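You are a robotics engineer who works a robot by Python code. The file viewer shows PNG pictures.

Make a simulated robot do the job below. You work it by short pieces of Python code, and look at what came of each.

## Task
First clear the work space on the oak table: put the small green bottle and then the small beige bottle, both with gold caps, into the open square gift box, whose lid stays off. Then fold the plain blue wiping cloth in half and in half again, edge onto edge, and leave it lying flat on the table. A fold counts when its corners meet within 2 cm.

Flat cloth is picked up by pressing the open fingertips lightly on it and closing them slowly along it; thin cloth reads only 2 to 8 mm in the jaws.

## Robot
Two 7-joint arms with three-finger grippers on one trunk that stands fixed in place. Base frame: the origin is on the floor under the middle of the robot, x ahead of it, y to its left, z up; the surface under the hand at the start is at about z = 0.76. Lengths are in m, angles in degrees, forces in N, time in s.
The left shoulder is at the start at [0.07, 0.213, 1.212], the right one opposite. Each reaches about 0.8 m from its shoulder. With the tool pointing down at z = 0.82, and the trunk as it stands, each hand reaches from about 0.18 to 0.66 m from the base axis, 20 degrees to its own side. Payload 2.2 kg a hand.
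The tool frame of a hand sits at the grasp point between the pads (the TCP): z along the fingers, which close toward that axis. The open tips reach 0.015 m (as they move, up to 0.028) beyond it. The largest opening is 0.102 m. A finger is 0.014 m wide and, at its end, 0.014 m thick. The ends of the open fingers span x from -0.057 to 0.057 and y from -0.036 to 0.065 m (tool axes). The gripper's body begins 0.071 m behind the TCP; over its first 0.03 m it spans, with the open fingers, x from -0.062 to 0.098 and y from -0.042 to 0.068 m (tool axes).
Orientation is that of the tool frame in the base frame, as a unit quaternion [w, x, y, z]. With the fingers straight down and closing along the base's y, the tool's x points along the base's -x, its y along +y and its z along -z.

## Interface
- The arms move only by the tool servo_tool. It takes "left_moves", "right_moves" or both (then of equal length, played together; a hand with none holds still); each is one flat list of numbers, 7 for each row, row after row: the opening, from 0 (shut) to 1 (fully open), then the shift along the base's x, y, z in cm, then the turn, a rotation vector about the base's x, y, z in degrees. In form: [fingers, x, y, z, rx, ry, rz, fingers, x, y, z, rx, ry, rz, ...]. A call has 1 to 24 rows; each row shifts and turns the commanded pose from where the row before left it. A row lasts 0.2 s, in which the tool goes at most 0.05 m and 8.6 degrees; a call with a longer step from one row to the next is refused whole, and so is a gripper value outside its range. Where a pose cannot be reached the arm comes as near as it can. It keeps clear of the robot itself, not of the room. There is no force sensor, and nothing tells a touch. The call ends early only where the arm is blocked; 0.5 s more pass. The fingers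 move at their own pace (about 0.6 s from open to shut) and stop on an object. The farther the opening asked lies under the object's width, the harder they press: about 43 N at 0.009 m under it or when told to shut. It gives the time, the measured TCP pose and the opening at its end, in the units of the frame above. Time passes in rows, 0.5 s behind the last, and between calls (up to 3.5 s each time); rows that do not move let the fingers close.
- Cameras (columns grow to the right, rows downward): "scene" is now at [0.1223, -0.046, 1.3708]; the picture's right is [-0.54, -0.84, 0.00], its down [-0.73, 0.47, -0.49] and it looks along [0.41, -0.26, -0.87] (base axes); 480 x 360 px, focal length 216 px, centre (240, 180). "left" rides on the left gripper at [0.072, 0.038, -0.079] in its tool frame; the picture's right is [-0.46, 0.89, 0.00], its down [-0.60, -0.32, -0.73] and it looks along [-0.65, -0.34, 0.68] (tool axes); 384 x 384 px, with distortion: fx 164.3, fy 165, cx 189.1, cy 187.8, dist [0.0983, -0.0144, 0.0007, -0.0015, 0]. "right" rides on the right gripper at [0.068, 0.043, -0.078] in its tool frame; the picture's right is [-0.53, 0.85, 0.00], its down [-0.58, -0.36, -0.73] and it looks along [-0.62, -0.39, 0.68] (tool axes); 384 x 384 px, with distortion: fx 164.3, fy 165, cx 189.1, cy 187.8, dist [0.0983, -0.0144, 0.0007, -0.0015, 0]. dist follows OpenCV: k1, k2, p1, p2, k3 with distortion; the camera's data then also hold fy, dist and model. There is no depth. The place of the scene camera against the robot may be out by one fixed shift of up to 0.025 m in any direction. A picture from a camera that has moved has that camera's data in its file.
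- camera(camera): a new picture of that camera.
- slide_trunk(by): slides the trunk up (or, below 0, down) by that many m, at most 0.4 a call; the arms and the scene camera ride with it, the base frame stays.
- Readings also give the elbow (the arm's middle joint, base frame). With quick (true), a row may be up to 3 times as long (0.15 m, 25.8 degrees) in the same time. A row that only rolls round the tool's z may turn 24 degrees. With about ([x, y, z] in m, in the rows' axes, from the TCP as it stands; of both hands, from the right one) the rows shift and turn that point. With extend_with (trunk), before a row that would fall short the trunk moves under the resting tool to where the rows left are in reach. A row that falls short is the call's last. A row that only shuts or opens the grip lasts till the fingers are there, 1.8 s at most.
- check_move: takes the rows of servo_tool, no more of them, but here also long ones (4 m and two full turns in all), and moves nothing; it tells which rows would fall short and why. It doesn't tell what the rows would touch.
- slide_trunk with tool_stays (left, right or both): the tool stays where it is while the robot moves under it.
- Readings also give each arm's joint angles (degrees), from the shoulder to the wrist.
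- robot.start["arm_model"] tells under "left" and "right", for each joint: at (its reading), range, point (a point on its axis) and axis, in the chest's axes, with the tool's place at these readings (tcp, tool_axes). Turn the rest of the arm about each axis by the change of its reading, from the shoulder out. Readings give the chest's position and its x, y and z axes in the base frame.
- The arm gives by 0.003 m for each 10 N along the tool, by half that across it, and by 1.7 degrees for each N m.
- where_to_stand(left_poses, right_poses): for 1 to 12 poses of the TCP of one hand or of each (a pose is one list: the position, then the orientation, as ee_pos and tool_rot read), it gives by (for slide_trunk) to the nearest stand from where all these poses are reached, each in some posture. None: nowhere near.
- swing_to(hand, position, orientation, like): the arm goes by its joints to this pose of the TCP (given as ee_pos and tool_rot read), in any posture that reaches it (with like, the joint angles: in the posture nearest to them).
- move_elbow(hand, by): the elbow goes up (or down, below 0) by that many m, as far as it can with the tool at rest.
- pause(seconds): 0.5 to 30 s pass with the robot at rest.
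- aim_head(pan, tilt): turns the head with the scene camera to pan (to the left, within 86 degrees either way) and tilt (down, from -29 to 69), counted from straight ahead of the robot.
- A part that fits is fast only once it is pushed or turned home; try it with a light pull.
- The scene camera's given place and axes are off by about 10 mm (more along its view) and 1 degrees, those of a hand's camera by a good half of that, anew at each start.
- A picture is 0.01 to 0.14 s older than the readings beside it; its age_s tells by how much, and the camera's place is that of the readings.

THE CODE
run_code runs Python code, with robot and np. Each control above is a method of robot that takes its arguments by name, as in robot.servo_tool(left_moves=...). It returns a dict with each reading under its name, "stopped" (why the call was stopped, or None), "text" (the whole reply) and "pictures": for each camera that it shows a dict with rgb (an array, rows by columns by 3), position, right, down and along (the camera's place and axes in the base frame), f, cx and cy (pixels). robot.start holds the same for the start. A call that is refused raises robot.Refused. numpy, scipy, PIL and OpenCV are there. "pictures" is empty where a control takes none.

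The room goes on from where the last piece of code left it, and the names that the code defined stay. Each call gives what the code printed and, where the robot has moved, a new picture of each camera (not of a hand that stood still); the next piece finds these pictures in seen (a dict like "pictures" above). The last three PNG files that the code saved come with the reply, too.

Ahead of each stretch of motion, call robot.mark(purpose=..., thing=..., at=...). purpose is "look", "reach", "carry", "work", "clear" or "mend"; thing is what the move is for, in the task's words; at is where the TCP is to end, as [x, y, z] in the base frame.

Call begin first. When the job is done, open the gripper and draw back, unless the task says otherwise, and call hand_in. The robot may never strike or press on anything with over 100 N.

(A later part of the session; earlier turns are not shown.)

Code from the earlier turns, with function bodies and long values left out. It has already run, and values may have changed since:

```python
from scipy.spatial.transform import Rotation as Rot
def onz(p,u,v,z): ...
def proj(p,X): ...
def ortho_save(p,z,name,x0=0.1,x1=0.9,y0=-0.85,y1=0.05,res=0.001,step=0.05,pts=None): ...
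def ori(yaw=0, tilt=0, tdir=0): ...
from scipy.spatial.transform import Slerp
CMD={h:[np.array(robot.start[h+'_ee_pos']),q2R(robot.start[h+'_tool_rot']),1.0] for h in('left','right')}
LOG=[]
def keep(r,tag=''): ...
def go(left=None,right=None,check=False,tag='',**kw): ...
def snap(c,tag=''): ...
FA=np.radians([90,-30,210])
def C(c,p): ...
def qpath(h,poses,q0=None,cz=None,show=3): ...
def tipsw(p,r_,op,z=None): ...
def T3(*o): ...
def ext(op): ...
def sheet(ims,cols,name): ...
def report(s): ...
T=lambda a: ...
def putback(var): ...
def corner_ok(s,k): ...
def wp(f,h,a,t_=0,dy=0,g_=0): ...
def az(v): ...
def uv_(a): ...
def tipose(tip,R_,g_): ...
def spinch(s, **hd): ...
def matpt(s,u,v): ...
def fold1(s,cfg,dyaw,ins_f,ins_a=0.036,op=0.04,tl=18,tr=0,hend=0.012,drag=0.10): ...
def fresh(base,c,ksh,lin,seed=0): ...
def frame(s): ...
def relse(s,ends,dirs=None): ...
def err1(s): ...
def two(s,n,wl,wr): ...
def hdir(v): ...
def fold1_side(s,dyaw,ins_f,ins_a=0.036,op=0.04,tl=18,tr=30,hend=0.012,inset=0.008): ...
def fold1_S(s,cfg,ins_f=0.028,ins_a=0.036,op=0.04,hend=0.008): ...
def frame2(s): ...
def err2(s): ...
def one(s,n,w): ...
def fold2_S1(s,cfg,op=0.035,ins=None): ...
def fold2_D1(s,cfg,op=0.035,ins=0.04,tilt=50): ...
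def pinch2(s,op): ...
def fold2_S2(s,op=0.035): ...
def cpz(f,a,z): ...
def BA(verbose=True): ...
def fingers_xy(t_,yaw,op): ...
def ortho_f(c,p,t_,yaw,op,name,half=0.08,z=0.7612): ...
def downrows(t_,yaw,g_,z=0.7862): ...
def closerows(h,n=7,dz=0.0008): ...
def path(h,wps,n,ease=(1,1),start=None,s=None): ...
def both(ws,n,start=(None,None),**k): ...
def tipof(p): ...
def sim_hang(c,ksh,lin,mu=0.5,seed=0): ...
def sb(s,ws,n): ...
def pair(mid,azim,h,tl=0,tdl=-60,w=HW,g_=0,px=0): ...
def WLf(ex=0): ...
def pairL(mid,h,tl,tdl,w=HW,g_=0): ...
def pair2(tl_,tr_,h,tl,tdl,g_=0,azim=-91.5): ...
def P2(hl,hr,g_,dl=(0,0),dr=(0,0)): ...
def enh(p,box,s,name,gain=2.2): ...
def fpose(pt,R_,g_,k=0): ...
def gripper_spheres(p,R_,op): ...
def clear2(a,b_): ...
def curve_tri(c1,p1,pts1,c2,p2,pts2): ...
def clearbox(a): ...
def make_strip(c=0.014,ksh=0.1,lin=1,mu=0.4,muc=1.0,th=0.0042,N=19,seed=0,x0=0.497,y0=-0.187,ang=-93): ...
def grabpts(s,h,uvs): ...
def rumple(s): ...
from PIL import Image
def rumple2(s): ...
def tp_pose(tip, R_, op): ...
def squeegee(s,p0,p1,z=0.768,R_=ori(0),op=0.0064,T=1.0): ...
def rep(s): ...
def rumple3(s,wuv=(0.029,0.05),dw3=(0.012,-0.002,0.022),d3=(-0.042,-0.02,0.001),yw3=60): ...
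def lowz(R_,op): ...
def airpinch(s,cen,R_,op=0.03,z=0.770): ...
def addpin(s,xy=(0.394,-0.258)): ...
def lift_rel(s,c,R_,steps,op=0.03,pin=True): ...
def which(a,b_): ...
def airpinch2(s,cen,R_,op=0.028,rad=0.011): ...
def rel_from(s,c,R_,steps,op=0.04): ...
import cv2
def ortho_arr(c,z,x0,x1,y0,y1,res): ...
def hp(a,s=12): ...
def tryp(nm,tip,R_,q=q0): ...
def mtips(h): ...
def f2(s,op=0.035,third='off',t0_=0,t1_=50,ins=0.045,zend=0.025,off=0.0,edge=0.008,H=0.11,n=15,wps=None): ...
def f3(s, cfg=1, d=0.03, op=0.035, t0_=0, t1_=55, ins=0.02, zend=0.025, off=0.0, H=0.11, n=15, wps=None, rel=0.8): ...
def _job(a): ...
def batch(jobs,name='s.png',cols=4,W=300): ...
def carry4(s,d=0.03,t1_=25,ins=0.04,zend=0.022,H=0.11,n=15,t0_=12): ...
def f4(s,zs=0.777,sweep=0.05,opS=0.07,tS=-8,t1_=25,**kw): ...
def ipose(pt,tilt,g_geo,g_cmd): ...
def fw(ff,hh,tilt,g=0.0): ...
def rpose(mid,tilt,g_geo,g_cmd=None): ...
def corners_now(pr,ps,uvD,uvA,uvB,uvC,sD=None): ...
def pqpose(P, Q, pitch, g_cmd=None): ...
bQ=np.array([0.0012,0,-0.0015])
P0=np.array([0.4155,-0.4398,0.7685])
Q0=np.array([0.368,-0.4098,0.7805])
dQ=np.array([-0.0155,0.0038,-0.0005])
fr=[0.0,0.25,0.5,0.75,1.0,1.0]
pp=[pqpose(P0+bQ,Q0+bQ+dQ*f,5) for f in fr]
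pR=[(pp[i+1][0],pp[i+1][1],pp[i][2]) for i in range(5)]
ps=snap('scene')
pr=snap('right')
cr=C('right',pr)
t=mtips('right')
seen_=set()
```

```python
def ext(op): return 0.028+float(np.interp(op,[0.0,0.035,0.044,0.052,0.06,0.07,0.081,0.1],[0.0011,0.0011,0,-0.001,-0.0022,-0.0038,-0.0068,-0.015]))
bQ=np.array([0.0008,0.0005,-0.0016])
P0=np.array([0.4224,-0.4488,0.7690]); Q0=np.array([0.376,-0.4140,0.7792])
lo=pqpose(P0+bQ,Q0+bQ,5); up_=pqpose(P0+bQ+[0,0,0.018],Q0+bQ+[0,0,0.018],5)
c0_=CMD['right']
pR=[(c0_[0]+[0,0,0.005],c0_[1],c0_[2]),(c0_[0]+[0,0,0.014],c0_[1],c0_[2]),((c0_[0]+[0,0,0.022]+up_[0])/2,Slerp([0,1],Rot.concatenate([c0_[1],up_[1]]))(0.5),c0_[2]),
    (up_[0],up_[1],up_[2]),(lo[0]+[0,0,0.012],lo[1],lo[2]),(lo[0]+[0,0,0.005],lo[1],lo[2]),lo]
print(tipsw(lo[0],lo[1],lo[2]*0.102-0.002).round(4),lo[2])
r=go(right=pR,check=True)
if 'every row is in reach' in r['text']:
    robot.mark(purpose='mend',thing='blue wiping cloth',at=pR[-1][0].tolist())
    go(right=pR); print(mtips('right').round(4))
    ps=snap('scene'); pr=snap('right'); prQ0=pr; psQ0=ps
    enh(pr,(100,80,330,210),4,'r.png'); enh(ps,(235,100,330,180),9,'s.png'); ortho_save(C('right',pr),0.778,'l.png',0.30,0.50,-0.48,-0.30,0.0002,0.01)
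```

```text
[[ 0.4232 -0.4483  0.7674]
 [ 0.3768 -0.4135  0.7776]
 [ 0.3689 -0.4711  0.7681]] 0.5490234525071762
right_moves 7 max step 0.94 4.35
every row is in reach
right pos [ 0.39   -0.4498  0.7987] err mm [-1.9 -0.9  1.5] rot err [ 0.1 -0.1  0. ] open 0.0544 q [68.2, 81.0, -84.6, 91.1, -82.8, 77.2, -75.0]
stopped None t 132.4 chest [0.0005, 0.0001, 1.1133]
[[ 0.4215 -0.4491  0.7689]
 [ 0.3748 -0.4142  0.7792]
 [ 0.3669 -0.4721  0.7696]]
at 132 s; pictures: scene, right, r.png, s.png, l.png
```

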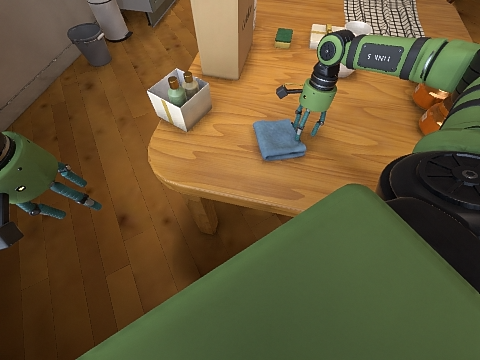

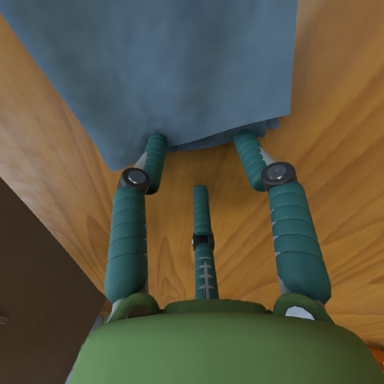

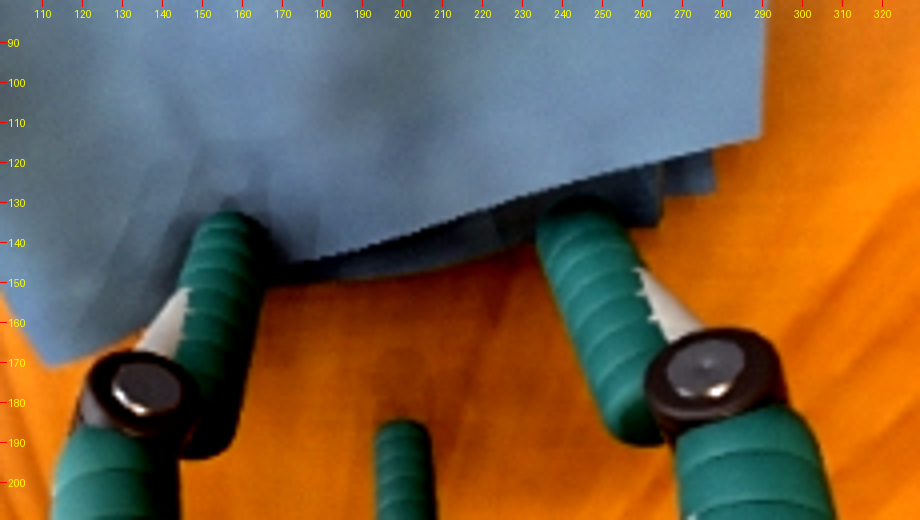

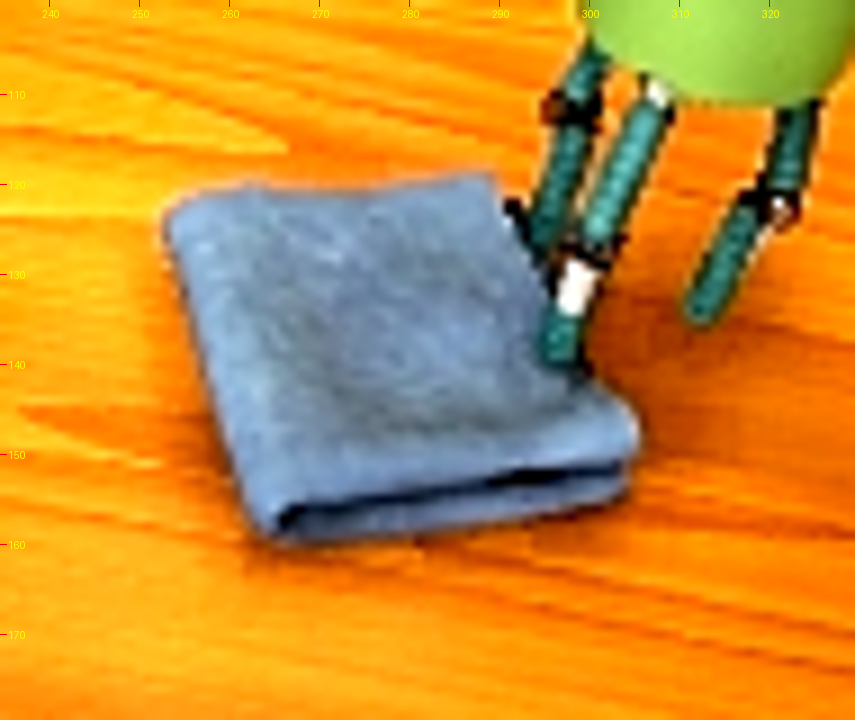

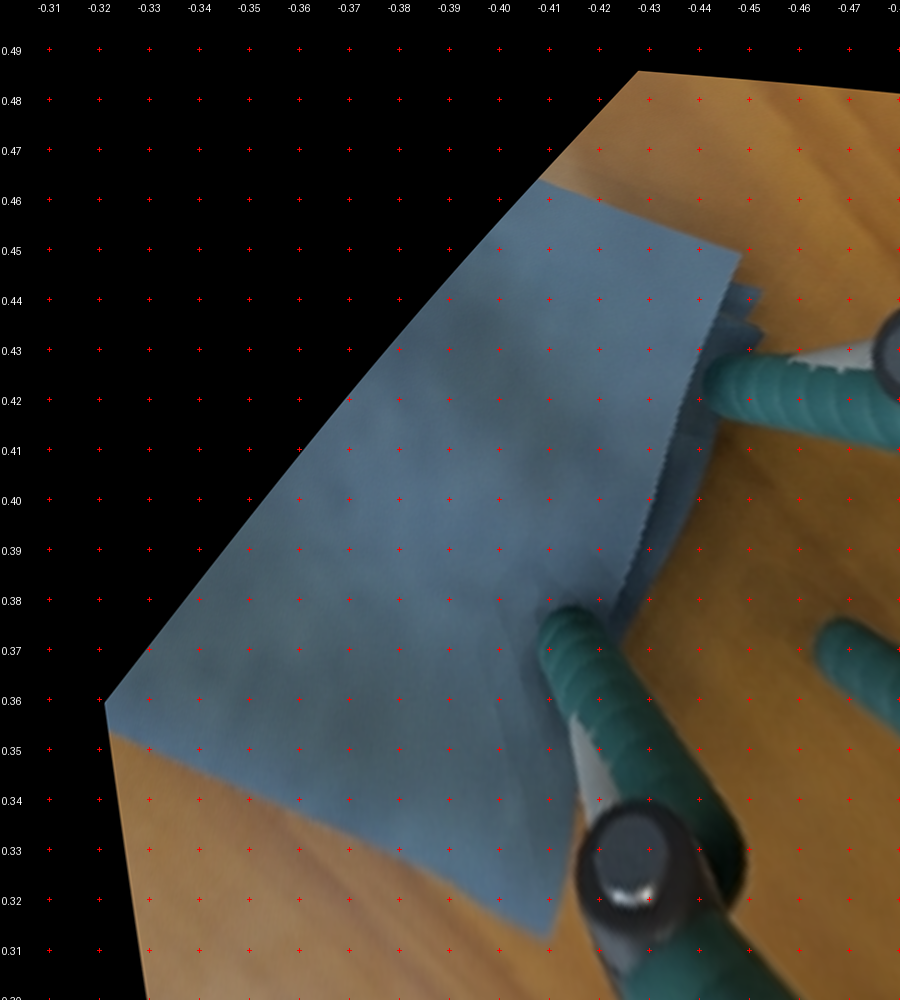

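```python
dQ=np.array([-0.0165,0.0035,-0.0003]); fr=[0.0,0.25,0.5,0.75,1.0,1.0]
pp=[pqpose(P0+bQ+[0,0,-0.0008*min(1,f*4)],Q0+bQ+dQ*f,5) for f in fr]
pR=[(pp[i+1][0],pp[i+1][1],pp[i][2]) for i in range(5)]
print([round(p[2],3) for p in pR])
robot.mark(purpose='mend',thing='blue wiping cloth',at=pR[-1][0].tolist())
go(right=pR); print(mtips('right').round(4))
ps=snap('scene'); pr=snap('right')
enh(pr,(100,80,330,210),4,'r.png'); enh(ps,(235,100,330,180),9,'s.png'); ortho_save(C('right',pr),0.778,'l.png',0.30,0.50,-0.48,-0.30,0.0002,0.01)
```

```text
[np.float64(0.549), np.float64(0.593), np.float64(0.637), np.float64(0.681), np.float64(0.725)]
right pos [ 0.3817 -0.4509  0.7954] err mm [-0.5 -0.1  2. ] rot err [ 0.1 -0.4  0.1] open 0.0718 q [67.3, 83.0, -84.9, 94.2, -84.4, 75.4, -79.4]
stopped None t 133.6 chest [0.0005, 0.0001, 1.1133]
[[ 0.4228 -0.4482  0.7688]
 [ 0.3598 -0.4102  0.7791]
 [ 0.3574 -0.4836  0.7681]]
at 134 s; pictures: scene, right, r.png, s.png, l.png
```

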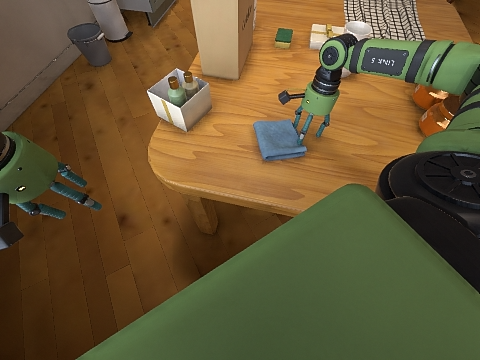

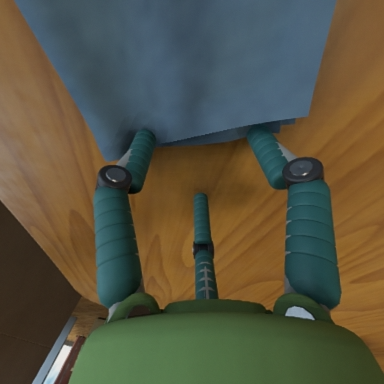

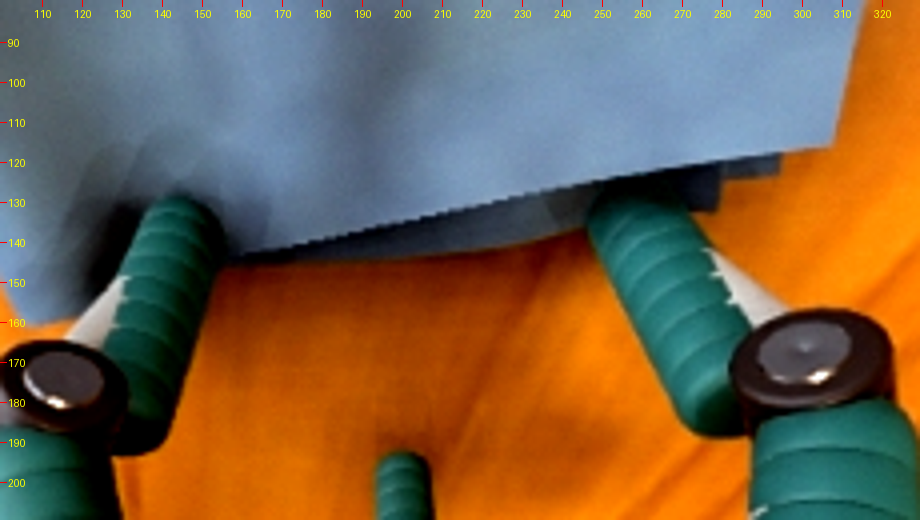

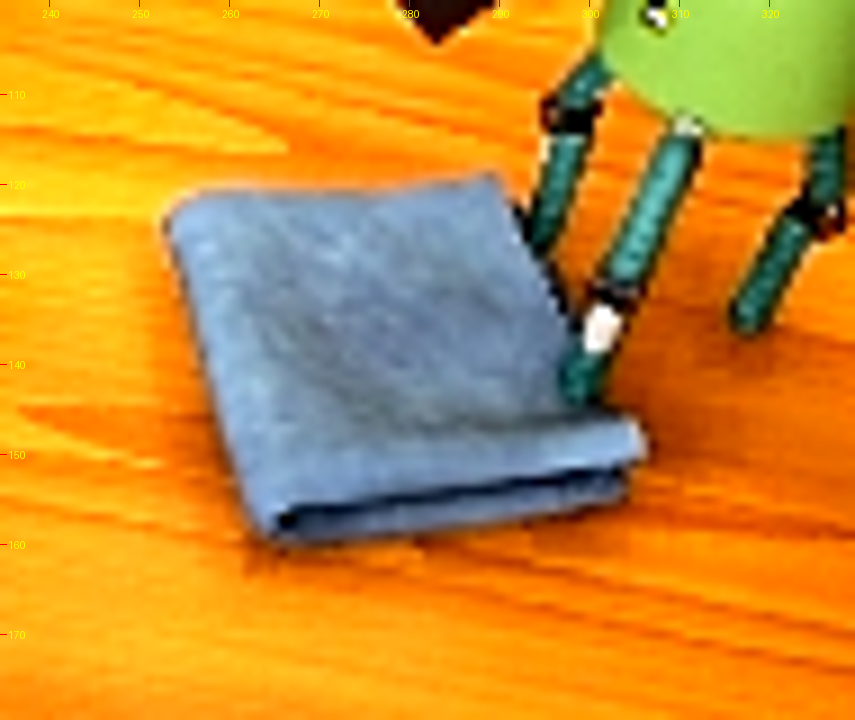

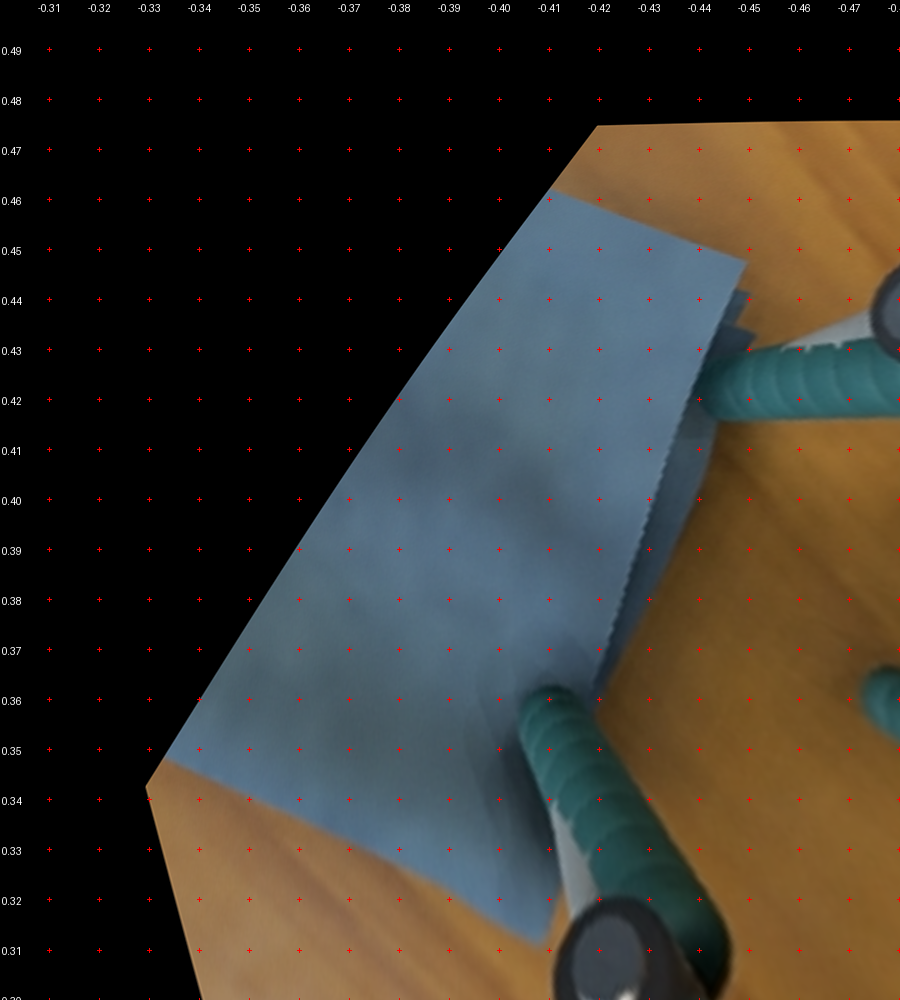

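```python
P0=np.array([0.4255,-0.4505,0.7688]); Q0=np.array([0.4045,-0.4245,0.7800])
hv=pqpose(P0+bQ+[0,0,0.018],Q0+bQ+[0,0,0.018],-3); print(tipsw(hv[0],hv[1],hv[2]*0.102-0.002).round(4),hv[2])
c0_=CMD['right']
pR=[(c0_[0]+[0,0,0.006],c0_[1],c0_[2]),(c0_[0]+[0,0,0.016],c0_[1],c0_[2])]
pR+=path('right',[hv],5,start=list(pR[-1]),ease=(0,1))
pR=[(p[0],p[1],pR[max(i-1,0)][2] if i<len(pR)-1 else hv[2]) for i,p in enumerate(pR)]
for p in pR: print(tipsw(p[0],p[1],p[2]*0.102-0.002)[:,2].round(3),round(p[2],2),end='; ')
r=go(right=pR,check=True)
if 'every row is in reach' in r['text']:
    robot.mark(purpose='mend',thing='blue wiping cloth',at=pR[-1][0].tolist())
    go(right=pR); print(mtips('right').round(4))
    ps=snap('scene'); pr=snap('right')
    enh(pr,(100,70,290,200),5,'r.png'); enh(ps,(235,100,330,180),9,'s.png'); ortho_save(C('right',pr),0.778,'l.png',0.30,0.50,-0.48,-0.30,0.0002,0.01)
```

```text
[[ 0.4263 -0.45    0.7852]
 [ 0.4053 -0.424   0.7964]
 [ 0.3924 -0.4565  0.7923]] 0.28138419150845856
[0.773 0.783 0.772] 0.72; [0.783 0.793 0.782] 0.72; [0.783 0.797 0.786] 0.72; [0.782 0.797 0.788] 0.63; [0.782 0.797 0.79 ] 0.53; [0.783 0.798 0.792] 0.43; [0.785 0.796 0.792] 0.28; right_moves 7 max step 1.0 4.89
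every row is in reach
right pos [ 0.4159 -0.4497  0.8202] err mm [0.9 0.  1.3] rot err [ 0.1 -0.2  0.2] open 0.0267 q [73.7, 70.9, -85.6, 75.4, -79.0, 91.1, -66.3]
stopped None t 135.6 chest [0.0003, -0.0006, 1.1164]
[[ 0.4273 -0.4499  0.7866]
 [ 0.4062 -0.424   0.7977]
 [ 0.3934 -0.4565  0.7936]]
at 136 s; pictures: scene, right, r.png, s.png, l.png
```

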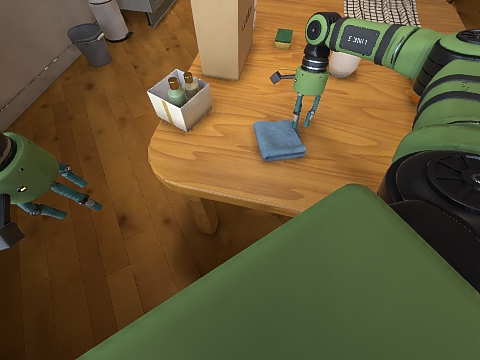

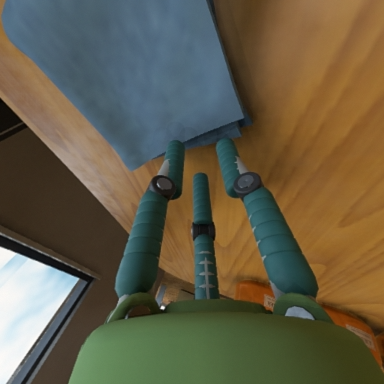

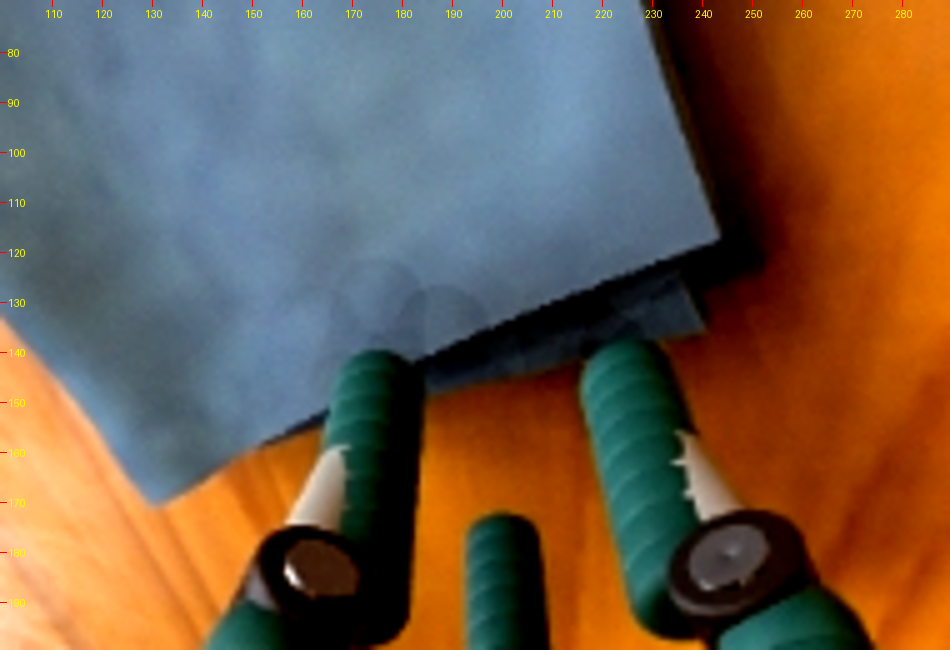

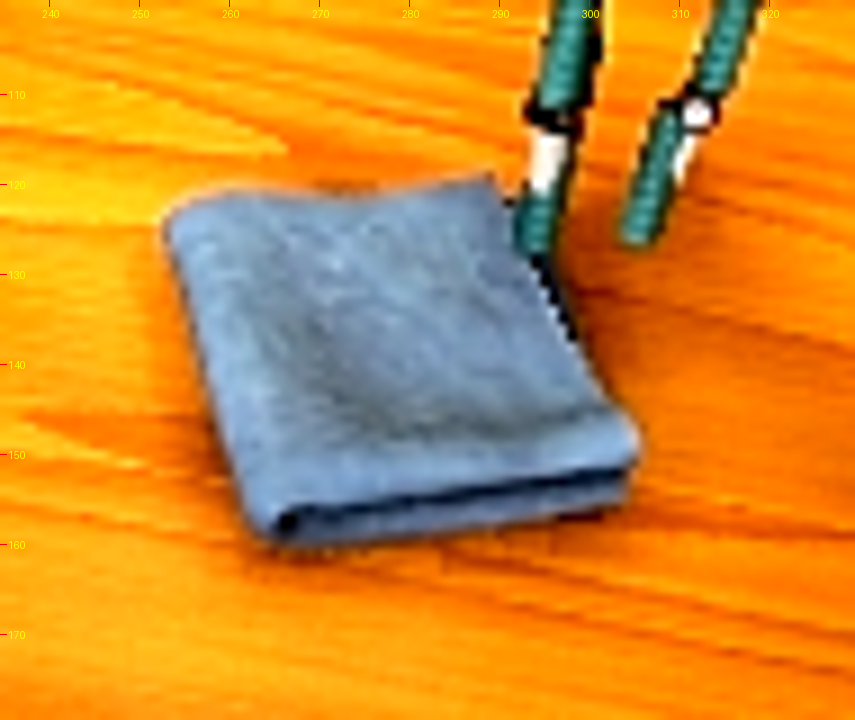

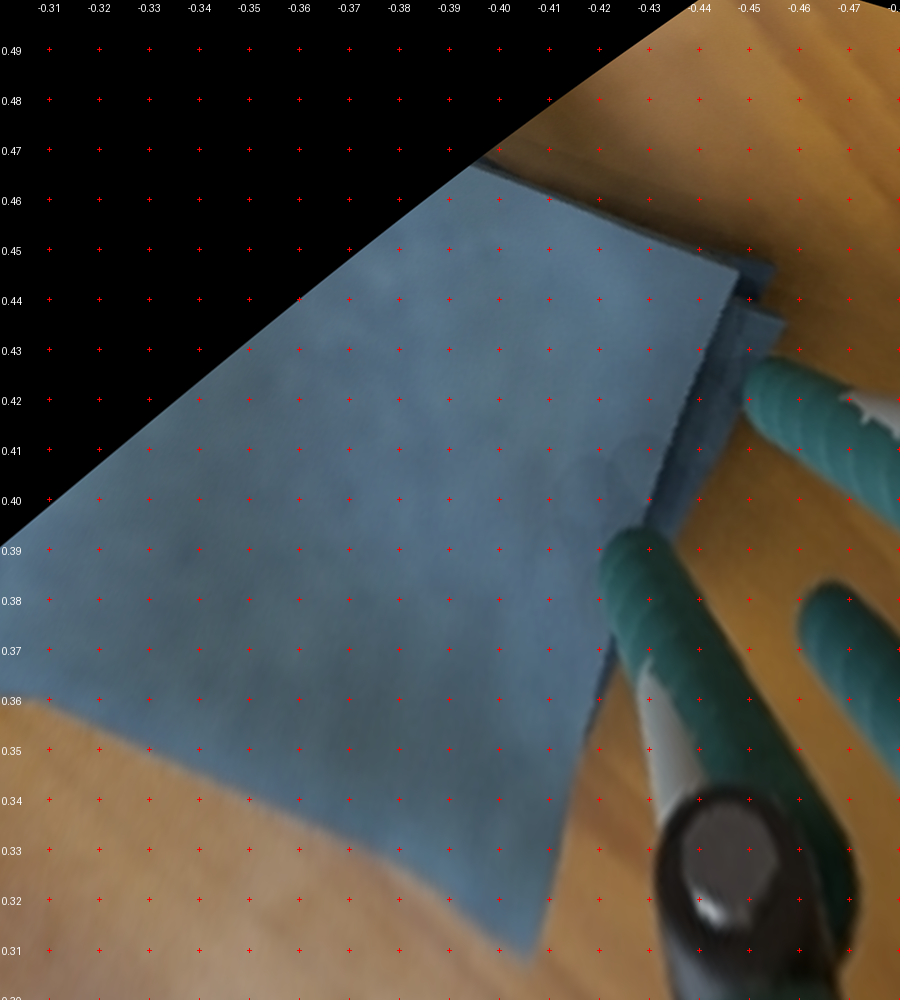

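```python
cr=C('right',pr); print(cr['position'])
enh(pr,(205,95,265,150),16,'r.png',gain=3); enh(ps,(275,110,305,135),30,'s.png',gain=3)
print('D',T3(('right',pr,243.5,117),('scene',ps,288.8,118.9)))
for z in(0.778,0.78,0.782): print(z,onz(cr,243.5,117,z).round(4))
for z in(0.772,0.774): print('A',z,onz(cr,241,135.5,z).round(4))
print('B',onz(cr,252,123,0.769).round(4))
```

```text
[ 0.4917 -0.4134  0.8935]
D (array([ 0.4483, -0.4448,  0.7823]), [0.0015, 0.0015])
0.778 [ 0.4457 -0.4475  0.778 ]
0.78 [ 0.4465 -0.447   0.78  ]
0.782 [ 0.4473 -0.4464  0.782 ]
A 0.772 [ 0.433  -0.4592  0.772 ]
A 0.774 [ 0.4339 -0.4585  0.774 ]
B [ 0.4435 -0.4579  0.769 ]
at 136 s; pictures: r.png, s.png
```

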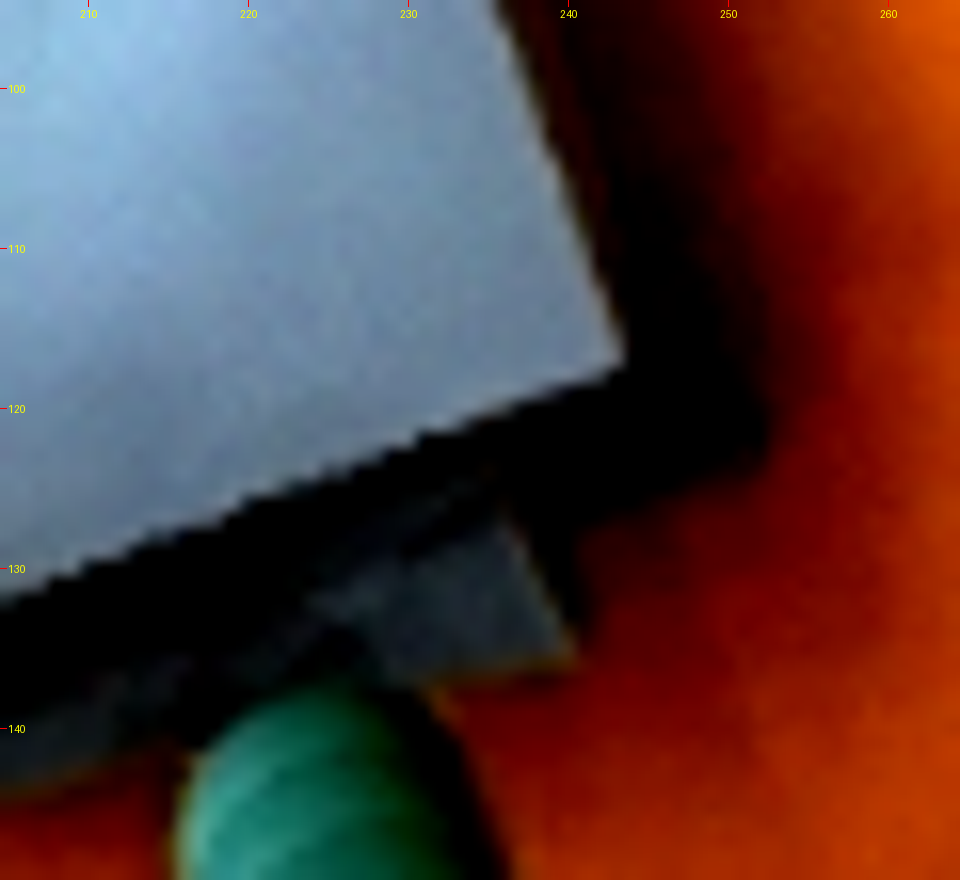

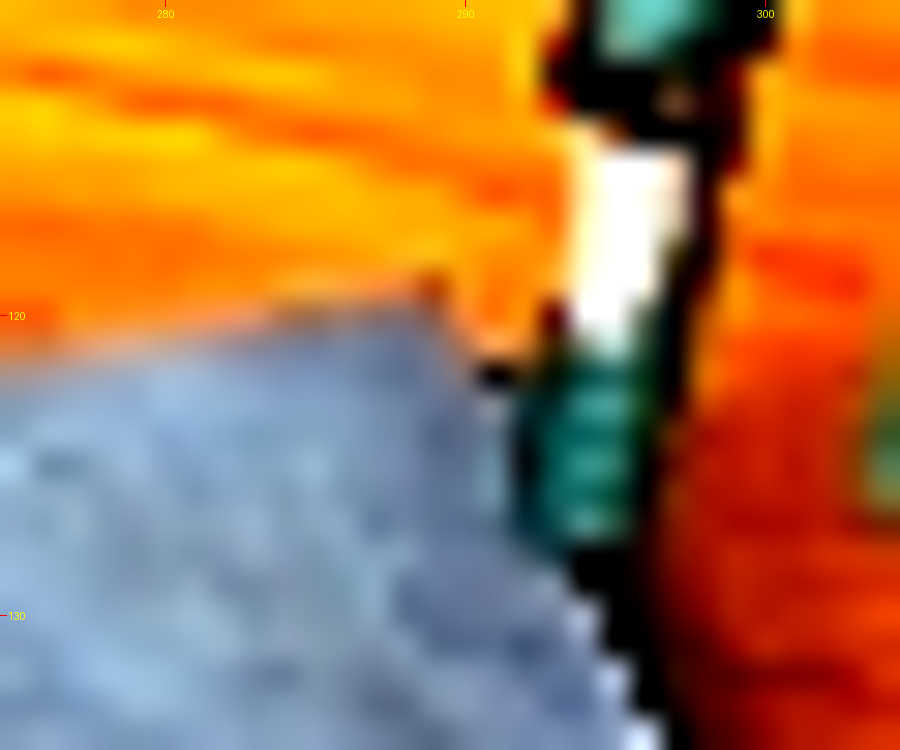

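```python
P0=np.array([0.4253,-0.4515,0.7688]); Q0=np.array([0.408,-0.4272,0.7797]); bQ=np.array([0.0003,0.0004,-0.0016])
lo=pqpose(P0+bQ,Q0+bQ,-3)
dQ=np.array([-0.0115,0.003,0]); fr=[0,0.33,0.67,1,1]
pp=[pqpose(P0+bQ,Q0+bQ+dQ*f,-3) for f in fr]
pR=[(lo[0]+[0,0,0.012],lo[1],lo[2]),(lo[0]+[0,0,0.005],lo[1],lo[2]),lo,(lo[0]+[0,0,-0.0002],lo[1],lo[2])]+[(pp[i+1][0],pp[i+1][1],pp[i][2]) for i in range(4)]
print([round(p[2],3) for p in pR],tipsw(lo[0],lo[1],lo[2]*0.102-0.002).round(4))
r=go(right=pR,check=True)
if 'every row is in reach' in r['text']:
    robot.mark(purpose='mend',thing='blue wiping cloth',at=pR[-1][0].tolist())
    go(right=pR); print(mtips('right').round(4))
    ps=snap('scene'); pr=snap('right')
    enh(pr,(100,70,290,200),5,'r.png'); enh(ps,(235,100,330,180),9,'s.png'); ortho_save(C('right',pr),0.778,'l.png',0.30,0.50,-0.48,-0.30,0.0002,0.01)
```

```text
[np.float64(0.242), np.float64(0.242), np.float64(0.242), np.float64(0.242), np.float64(0.242), np.float64(0.275), np.float64(0.311), np.float64(0.348)] [[ 0.4256 -0.4511  0.7672]
 [ 0.4083 -0.4268  0.7781]
 [ 0.3949 -0.4553  0.774 ]]
right_moves 8 max step 0.7 4.72
every row is in reach
right pos [ 0.4091 -0.4506  0.8038] err mm [-0.7 -0.2  2.5] rot err [-0.  -0.   0.1] open 0.0329 q [71.9, 71.7, -86.1, 79.4, -83.2, 87.9, -70.6]
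stopped None t 137.7 chest [0.0003, -0.0006, 1.1164]
[[ 0.4246 -0.4513  0.7698]
 [ 0.3962 -0.4244  0.7805]
 [ 0.3866 -0.4637  0.777 ]]
at 138 s; pictures: scene, right, r.png, s.png, l.png
```

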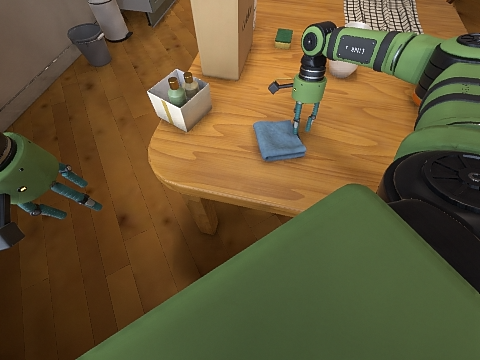

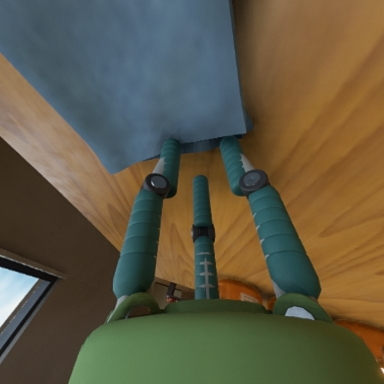

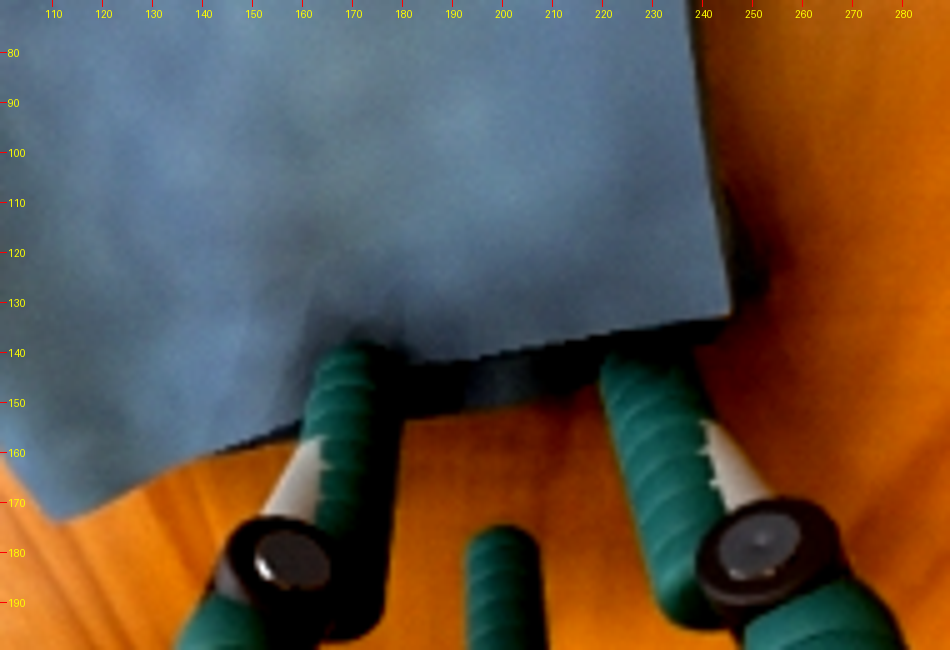

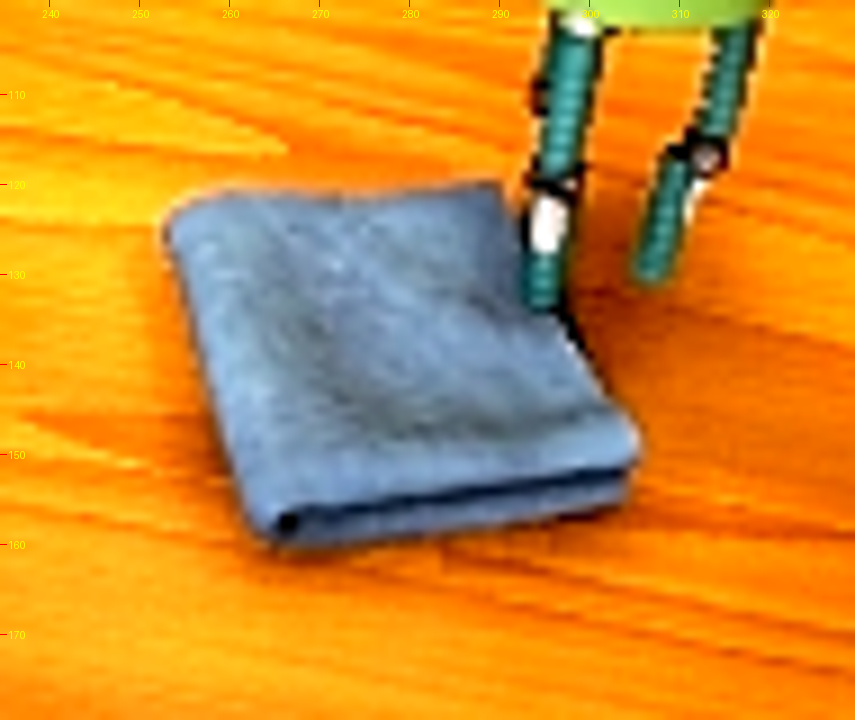

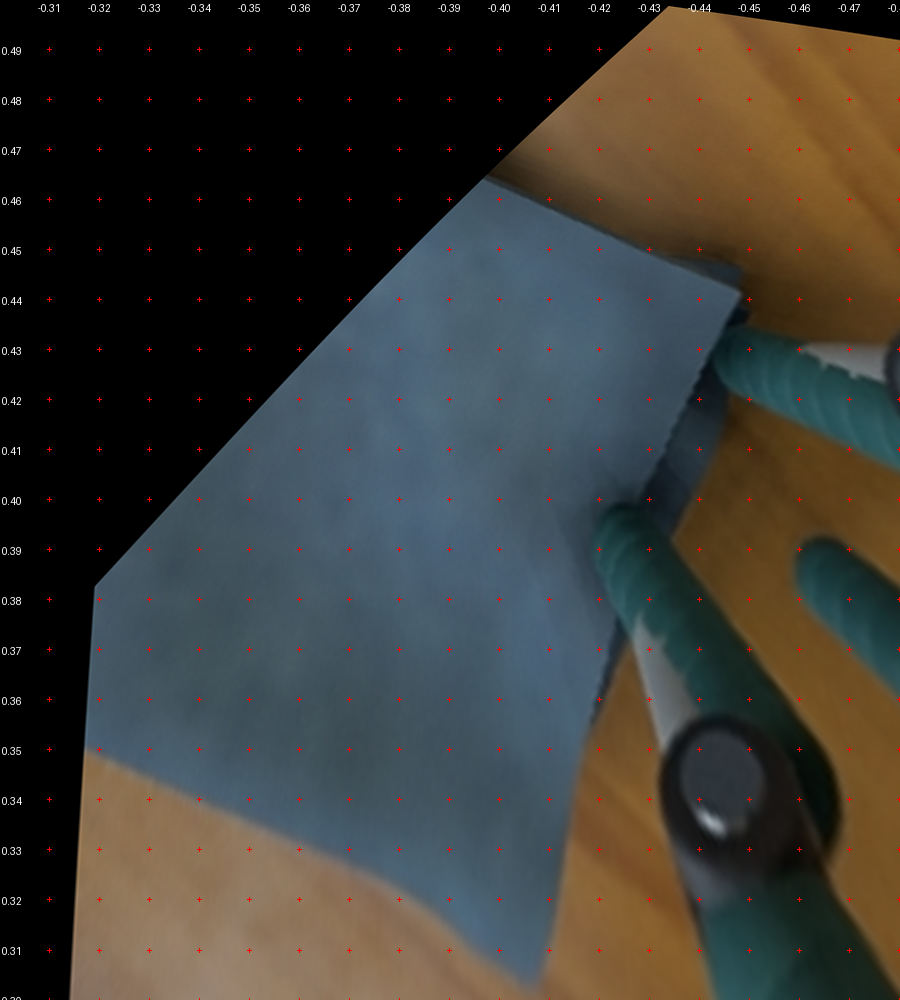

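```python
c0_=CMD['right']; RV_=ori(-82,42,70)
end=fpose([0.405,-0.525,0.825],RV_,0.6,2)
mid=((c0_[0]+end[0])/2+[0,0.005,0.012],Slerp([0,1],Rot.concatenate([c0_[1],RV_]))(0.45),0.48)
pR=path('right',[(c0_[0]+[0,0,0.018],c0_[1],c0_[2]),mid,end],10)
for p in pR: print(tipsw(p[0],p[1],p[2]*0.102-0.002)[:,2].min().round(3),round(p[2],2),end='; ')
qs_=qpath('right',pR,show=9)
r=go(right=pR,check=True)
if 'every row is in reach' in r['text']:
    robot.mark(purpose='clear',thing='blue wiping cloth',at=pR[-1][0].tolist())
    go(right=pR); print(mtips('right').round(4))
    ps=snap('scene'); pr=snap('right')
    enh(pr,(100,10,280,150),5,'r.png'); enh(ps,(235,100,330,180),9,'s.png'); ortho_save(C('right',pr),0.775,'l.png',0.30,0.50,-0.48,-0.30,0.0002,0.01)
```

```text
0.781 0.35; 0.793 0.37; 0.805 0.41; 0.81 0.45; 0.813 0.48; 0.817 0.51; 0.821 0.54; 0.824 0.57; 0.826 0.59; 0.827 0.6; 0 [ 0.41  -0.45   0.815] [ 73.  72. -86.  80. -83.  89. -70.] 0.0 0.0 elbow [ 0.19 -0.49  1.18]
9 [ 0.409 -0.517  0.87 ] [  66.   84.  -81.   59.  -42.   83. -132.] 0.0 0.0 elbow [ 0.13 -0.51  1.19]
right_moves 10 max step 1.41 6.49
every row is in reach
right pos [ 0.4076 -0.5176  0.8715] err mm [-1.6 -0.3  1. ] rot err [ 0.  -0.3  0.1] open 0.0591 q [64.6, 84.1, -79.2, 59.7, -42.7, 83.1, -131.3]
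stopped None t 140.2 chest [0.0003, -0.0006, 1.1164]
[[ 0.4482 -0.5003  0.8639]
 [ 0.3893 -0.4772  0.8651]
 [ 0.4033 -0.5264  0.8278]]
at 140 s; pictures: scene, right, r.png, s.png, l.png
```

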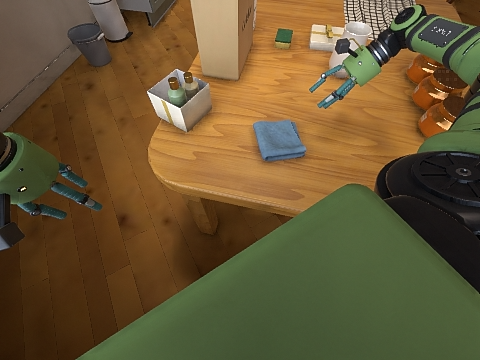

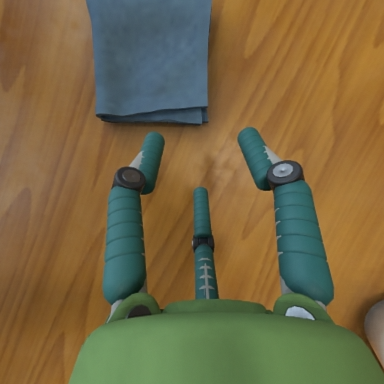

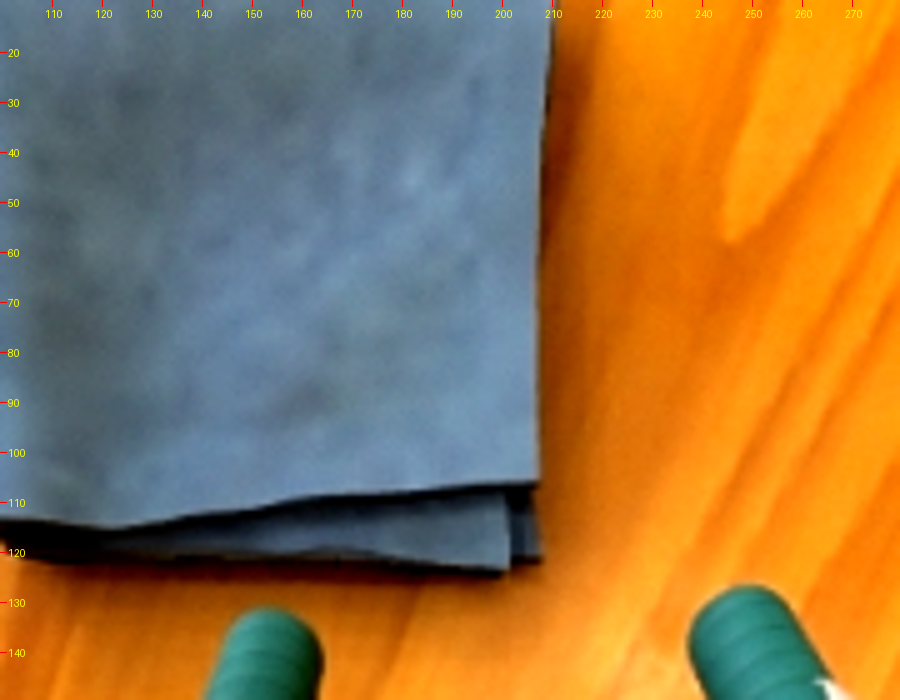

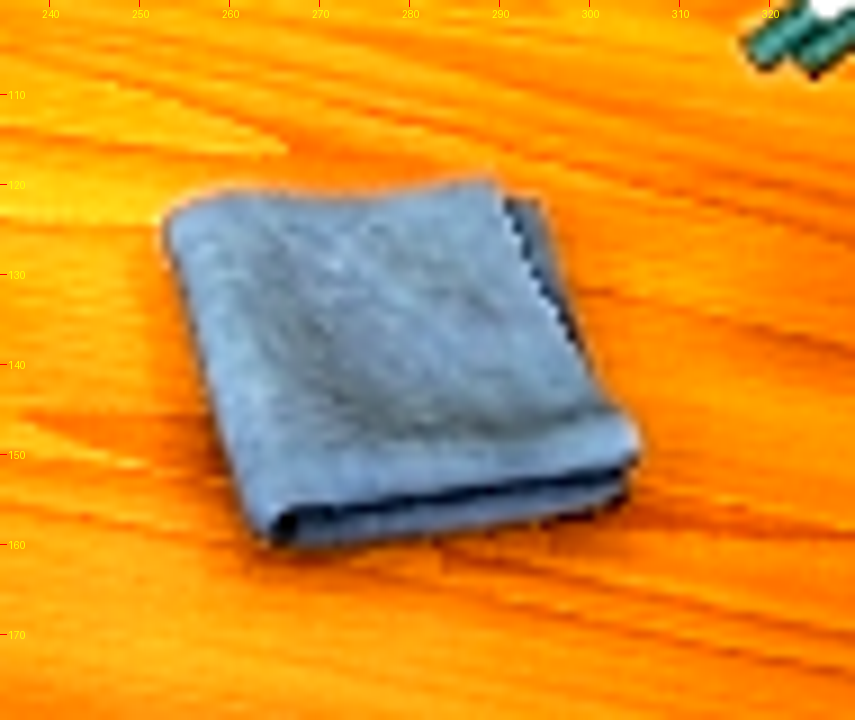

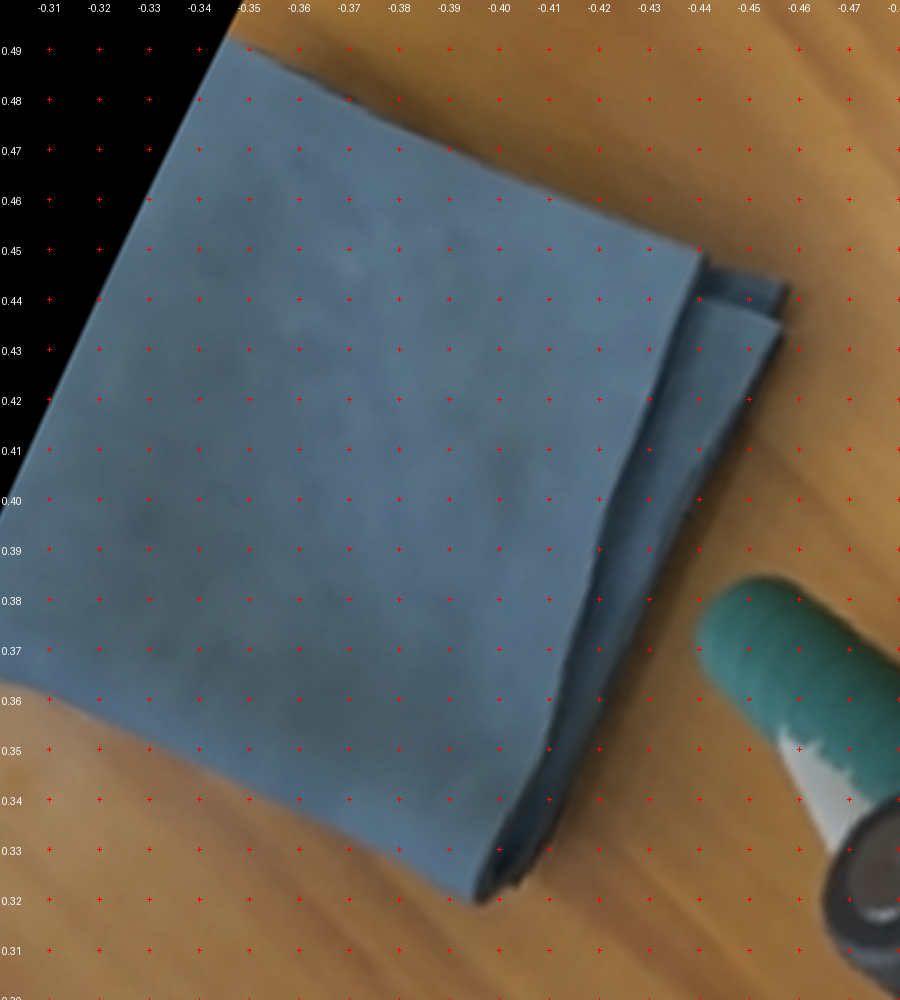

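```python
enh(pr,(182,92,222,132),24,'r.png',gain=2.5)
cr=C('right',pr); print(cr['position'])
P2=corners_now(pr,ps,(207.3,105.5),(201.3,123.5),(207.7,120.7),(200,125.2),(289.3,119.3))
pH=[LOG[i][1] for i in range(len(LOG)) if LOG[i][0]=='right' and abs(LOG[i][2]['time']-135.6)<0.2][-1]
print('A rr',T3(('right',pH,241,135.5),('right',pr,201.3,123.5)),'B rr',T3(('right',pH,252,123),('right',pr,207.7,120.7)),'D rr',T3(('right',pH,243.5,117),('right',pr,207.3,105.5)))
print('A rs',T3(('scene',ps,294.5,121.8),('right',pr,201.3,123.5)))
```

```text
[ 0.4076 -0.5116  0.9862]
D tri (array([ 0.4472, -0.4432,  0.7824]), [0.0009, 0.0009])
A [ 0.4352 -0.4559  0.7737]
B [ 0.4444 -0.4549  0.769 ]
C [ 0.4347 -0.4533  0.759 ]
D [ 0.4481 -0.4428  0.7822]
{'AB': 0.93, 'AC': 0.26, 'AD': 1.84, 'BC': 0.98, 'BD': 1.27, 'CD': 1.7}
A rr (array([ 0.4351, -0.4571,  0.7771]), [0.0004, 0.0004]) B rr (array([ 0.4443, -0.4562,  0.7724]), [0.0007, 0.0007]) D rr (array([ 0.4481, -0.4446,  0.7857]), [0.001, 0.001])
A rs (array([ 0.4346, -0.4564,  0.7749]), [0.0005, 0.0005])
at 140 s; pictures: r.png
```

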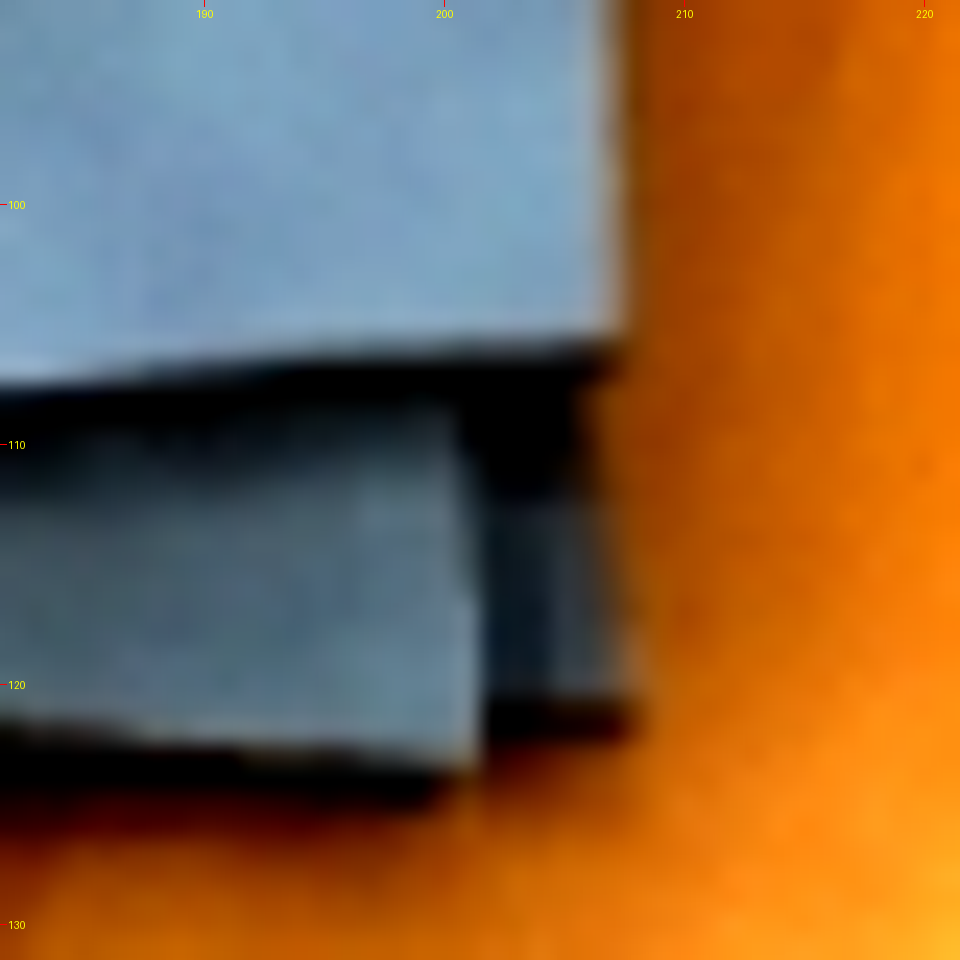

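```python
prF=pr; r=robot.pause(seconds=4); keep(r)
ps=snap('scene'); pr=snap('right')
a=np.array(prF['rgb'][85:135,180:225]).astype('f4').mean(2); b=np.array(pr['rgb'][85:135,180:225]).astype('f4').mean(2)
print('shift px',cv2.phaseCorrelate(a,b),'mean abs diff',np.abs(a-b).mean())
enh(pr,(182,92,222,132),20,'r.png',gain=2.5)
first=next(p for c,p,_,_ in LOG if c=='scene')
sheet([Image.fromarray(p['rgb']).resize((720,540),Image.LANCZOS) for p in (robot.start['pictures']['scene'],ps)],2,'s.png')
enh(ps,(135,55,225,140),10,'l.png',gain=1.3)
```

```text
shift px ((0.568546823011328, -0.09548326788779349), 0.9807979456583659) mean abs diff 1.3792592
at 144 s; pictures: scene, r.png, s.png, l.png
```

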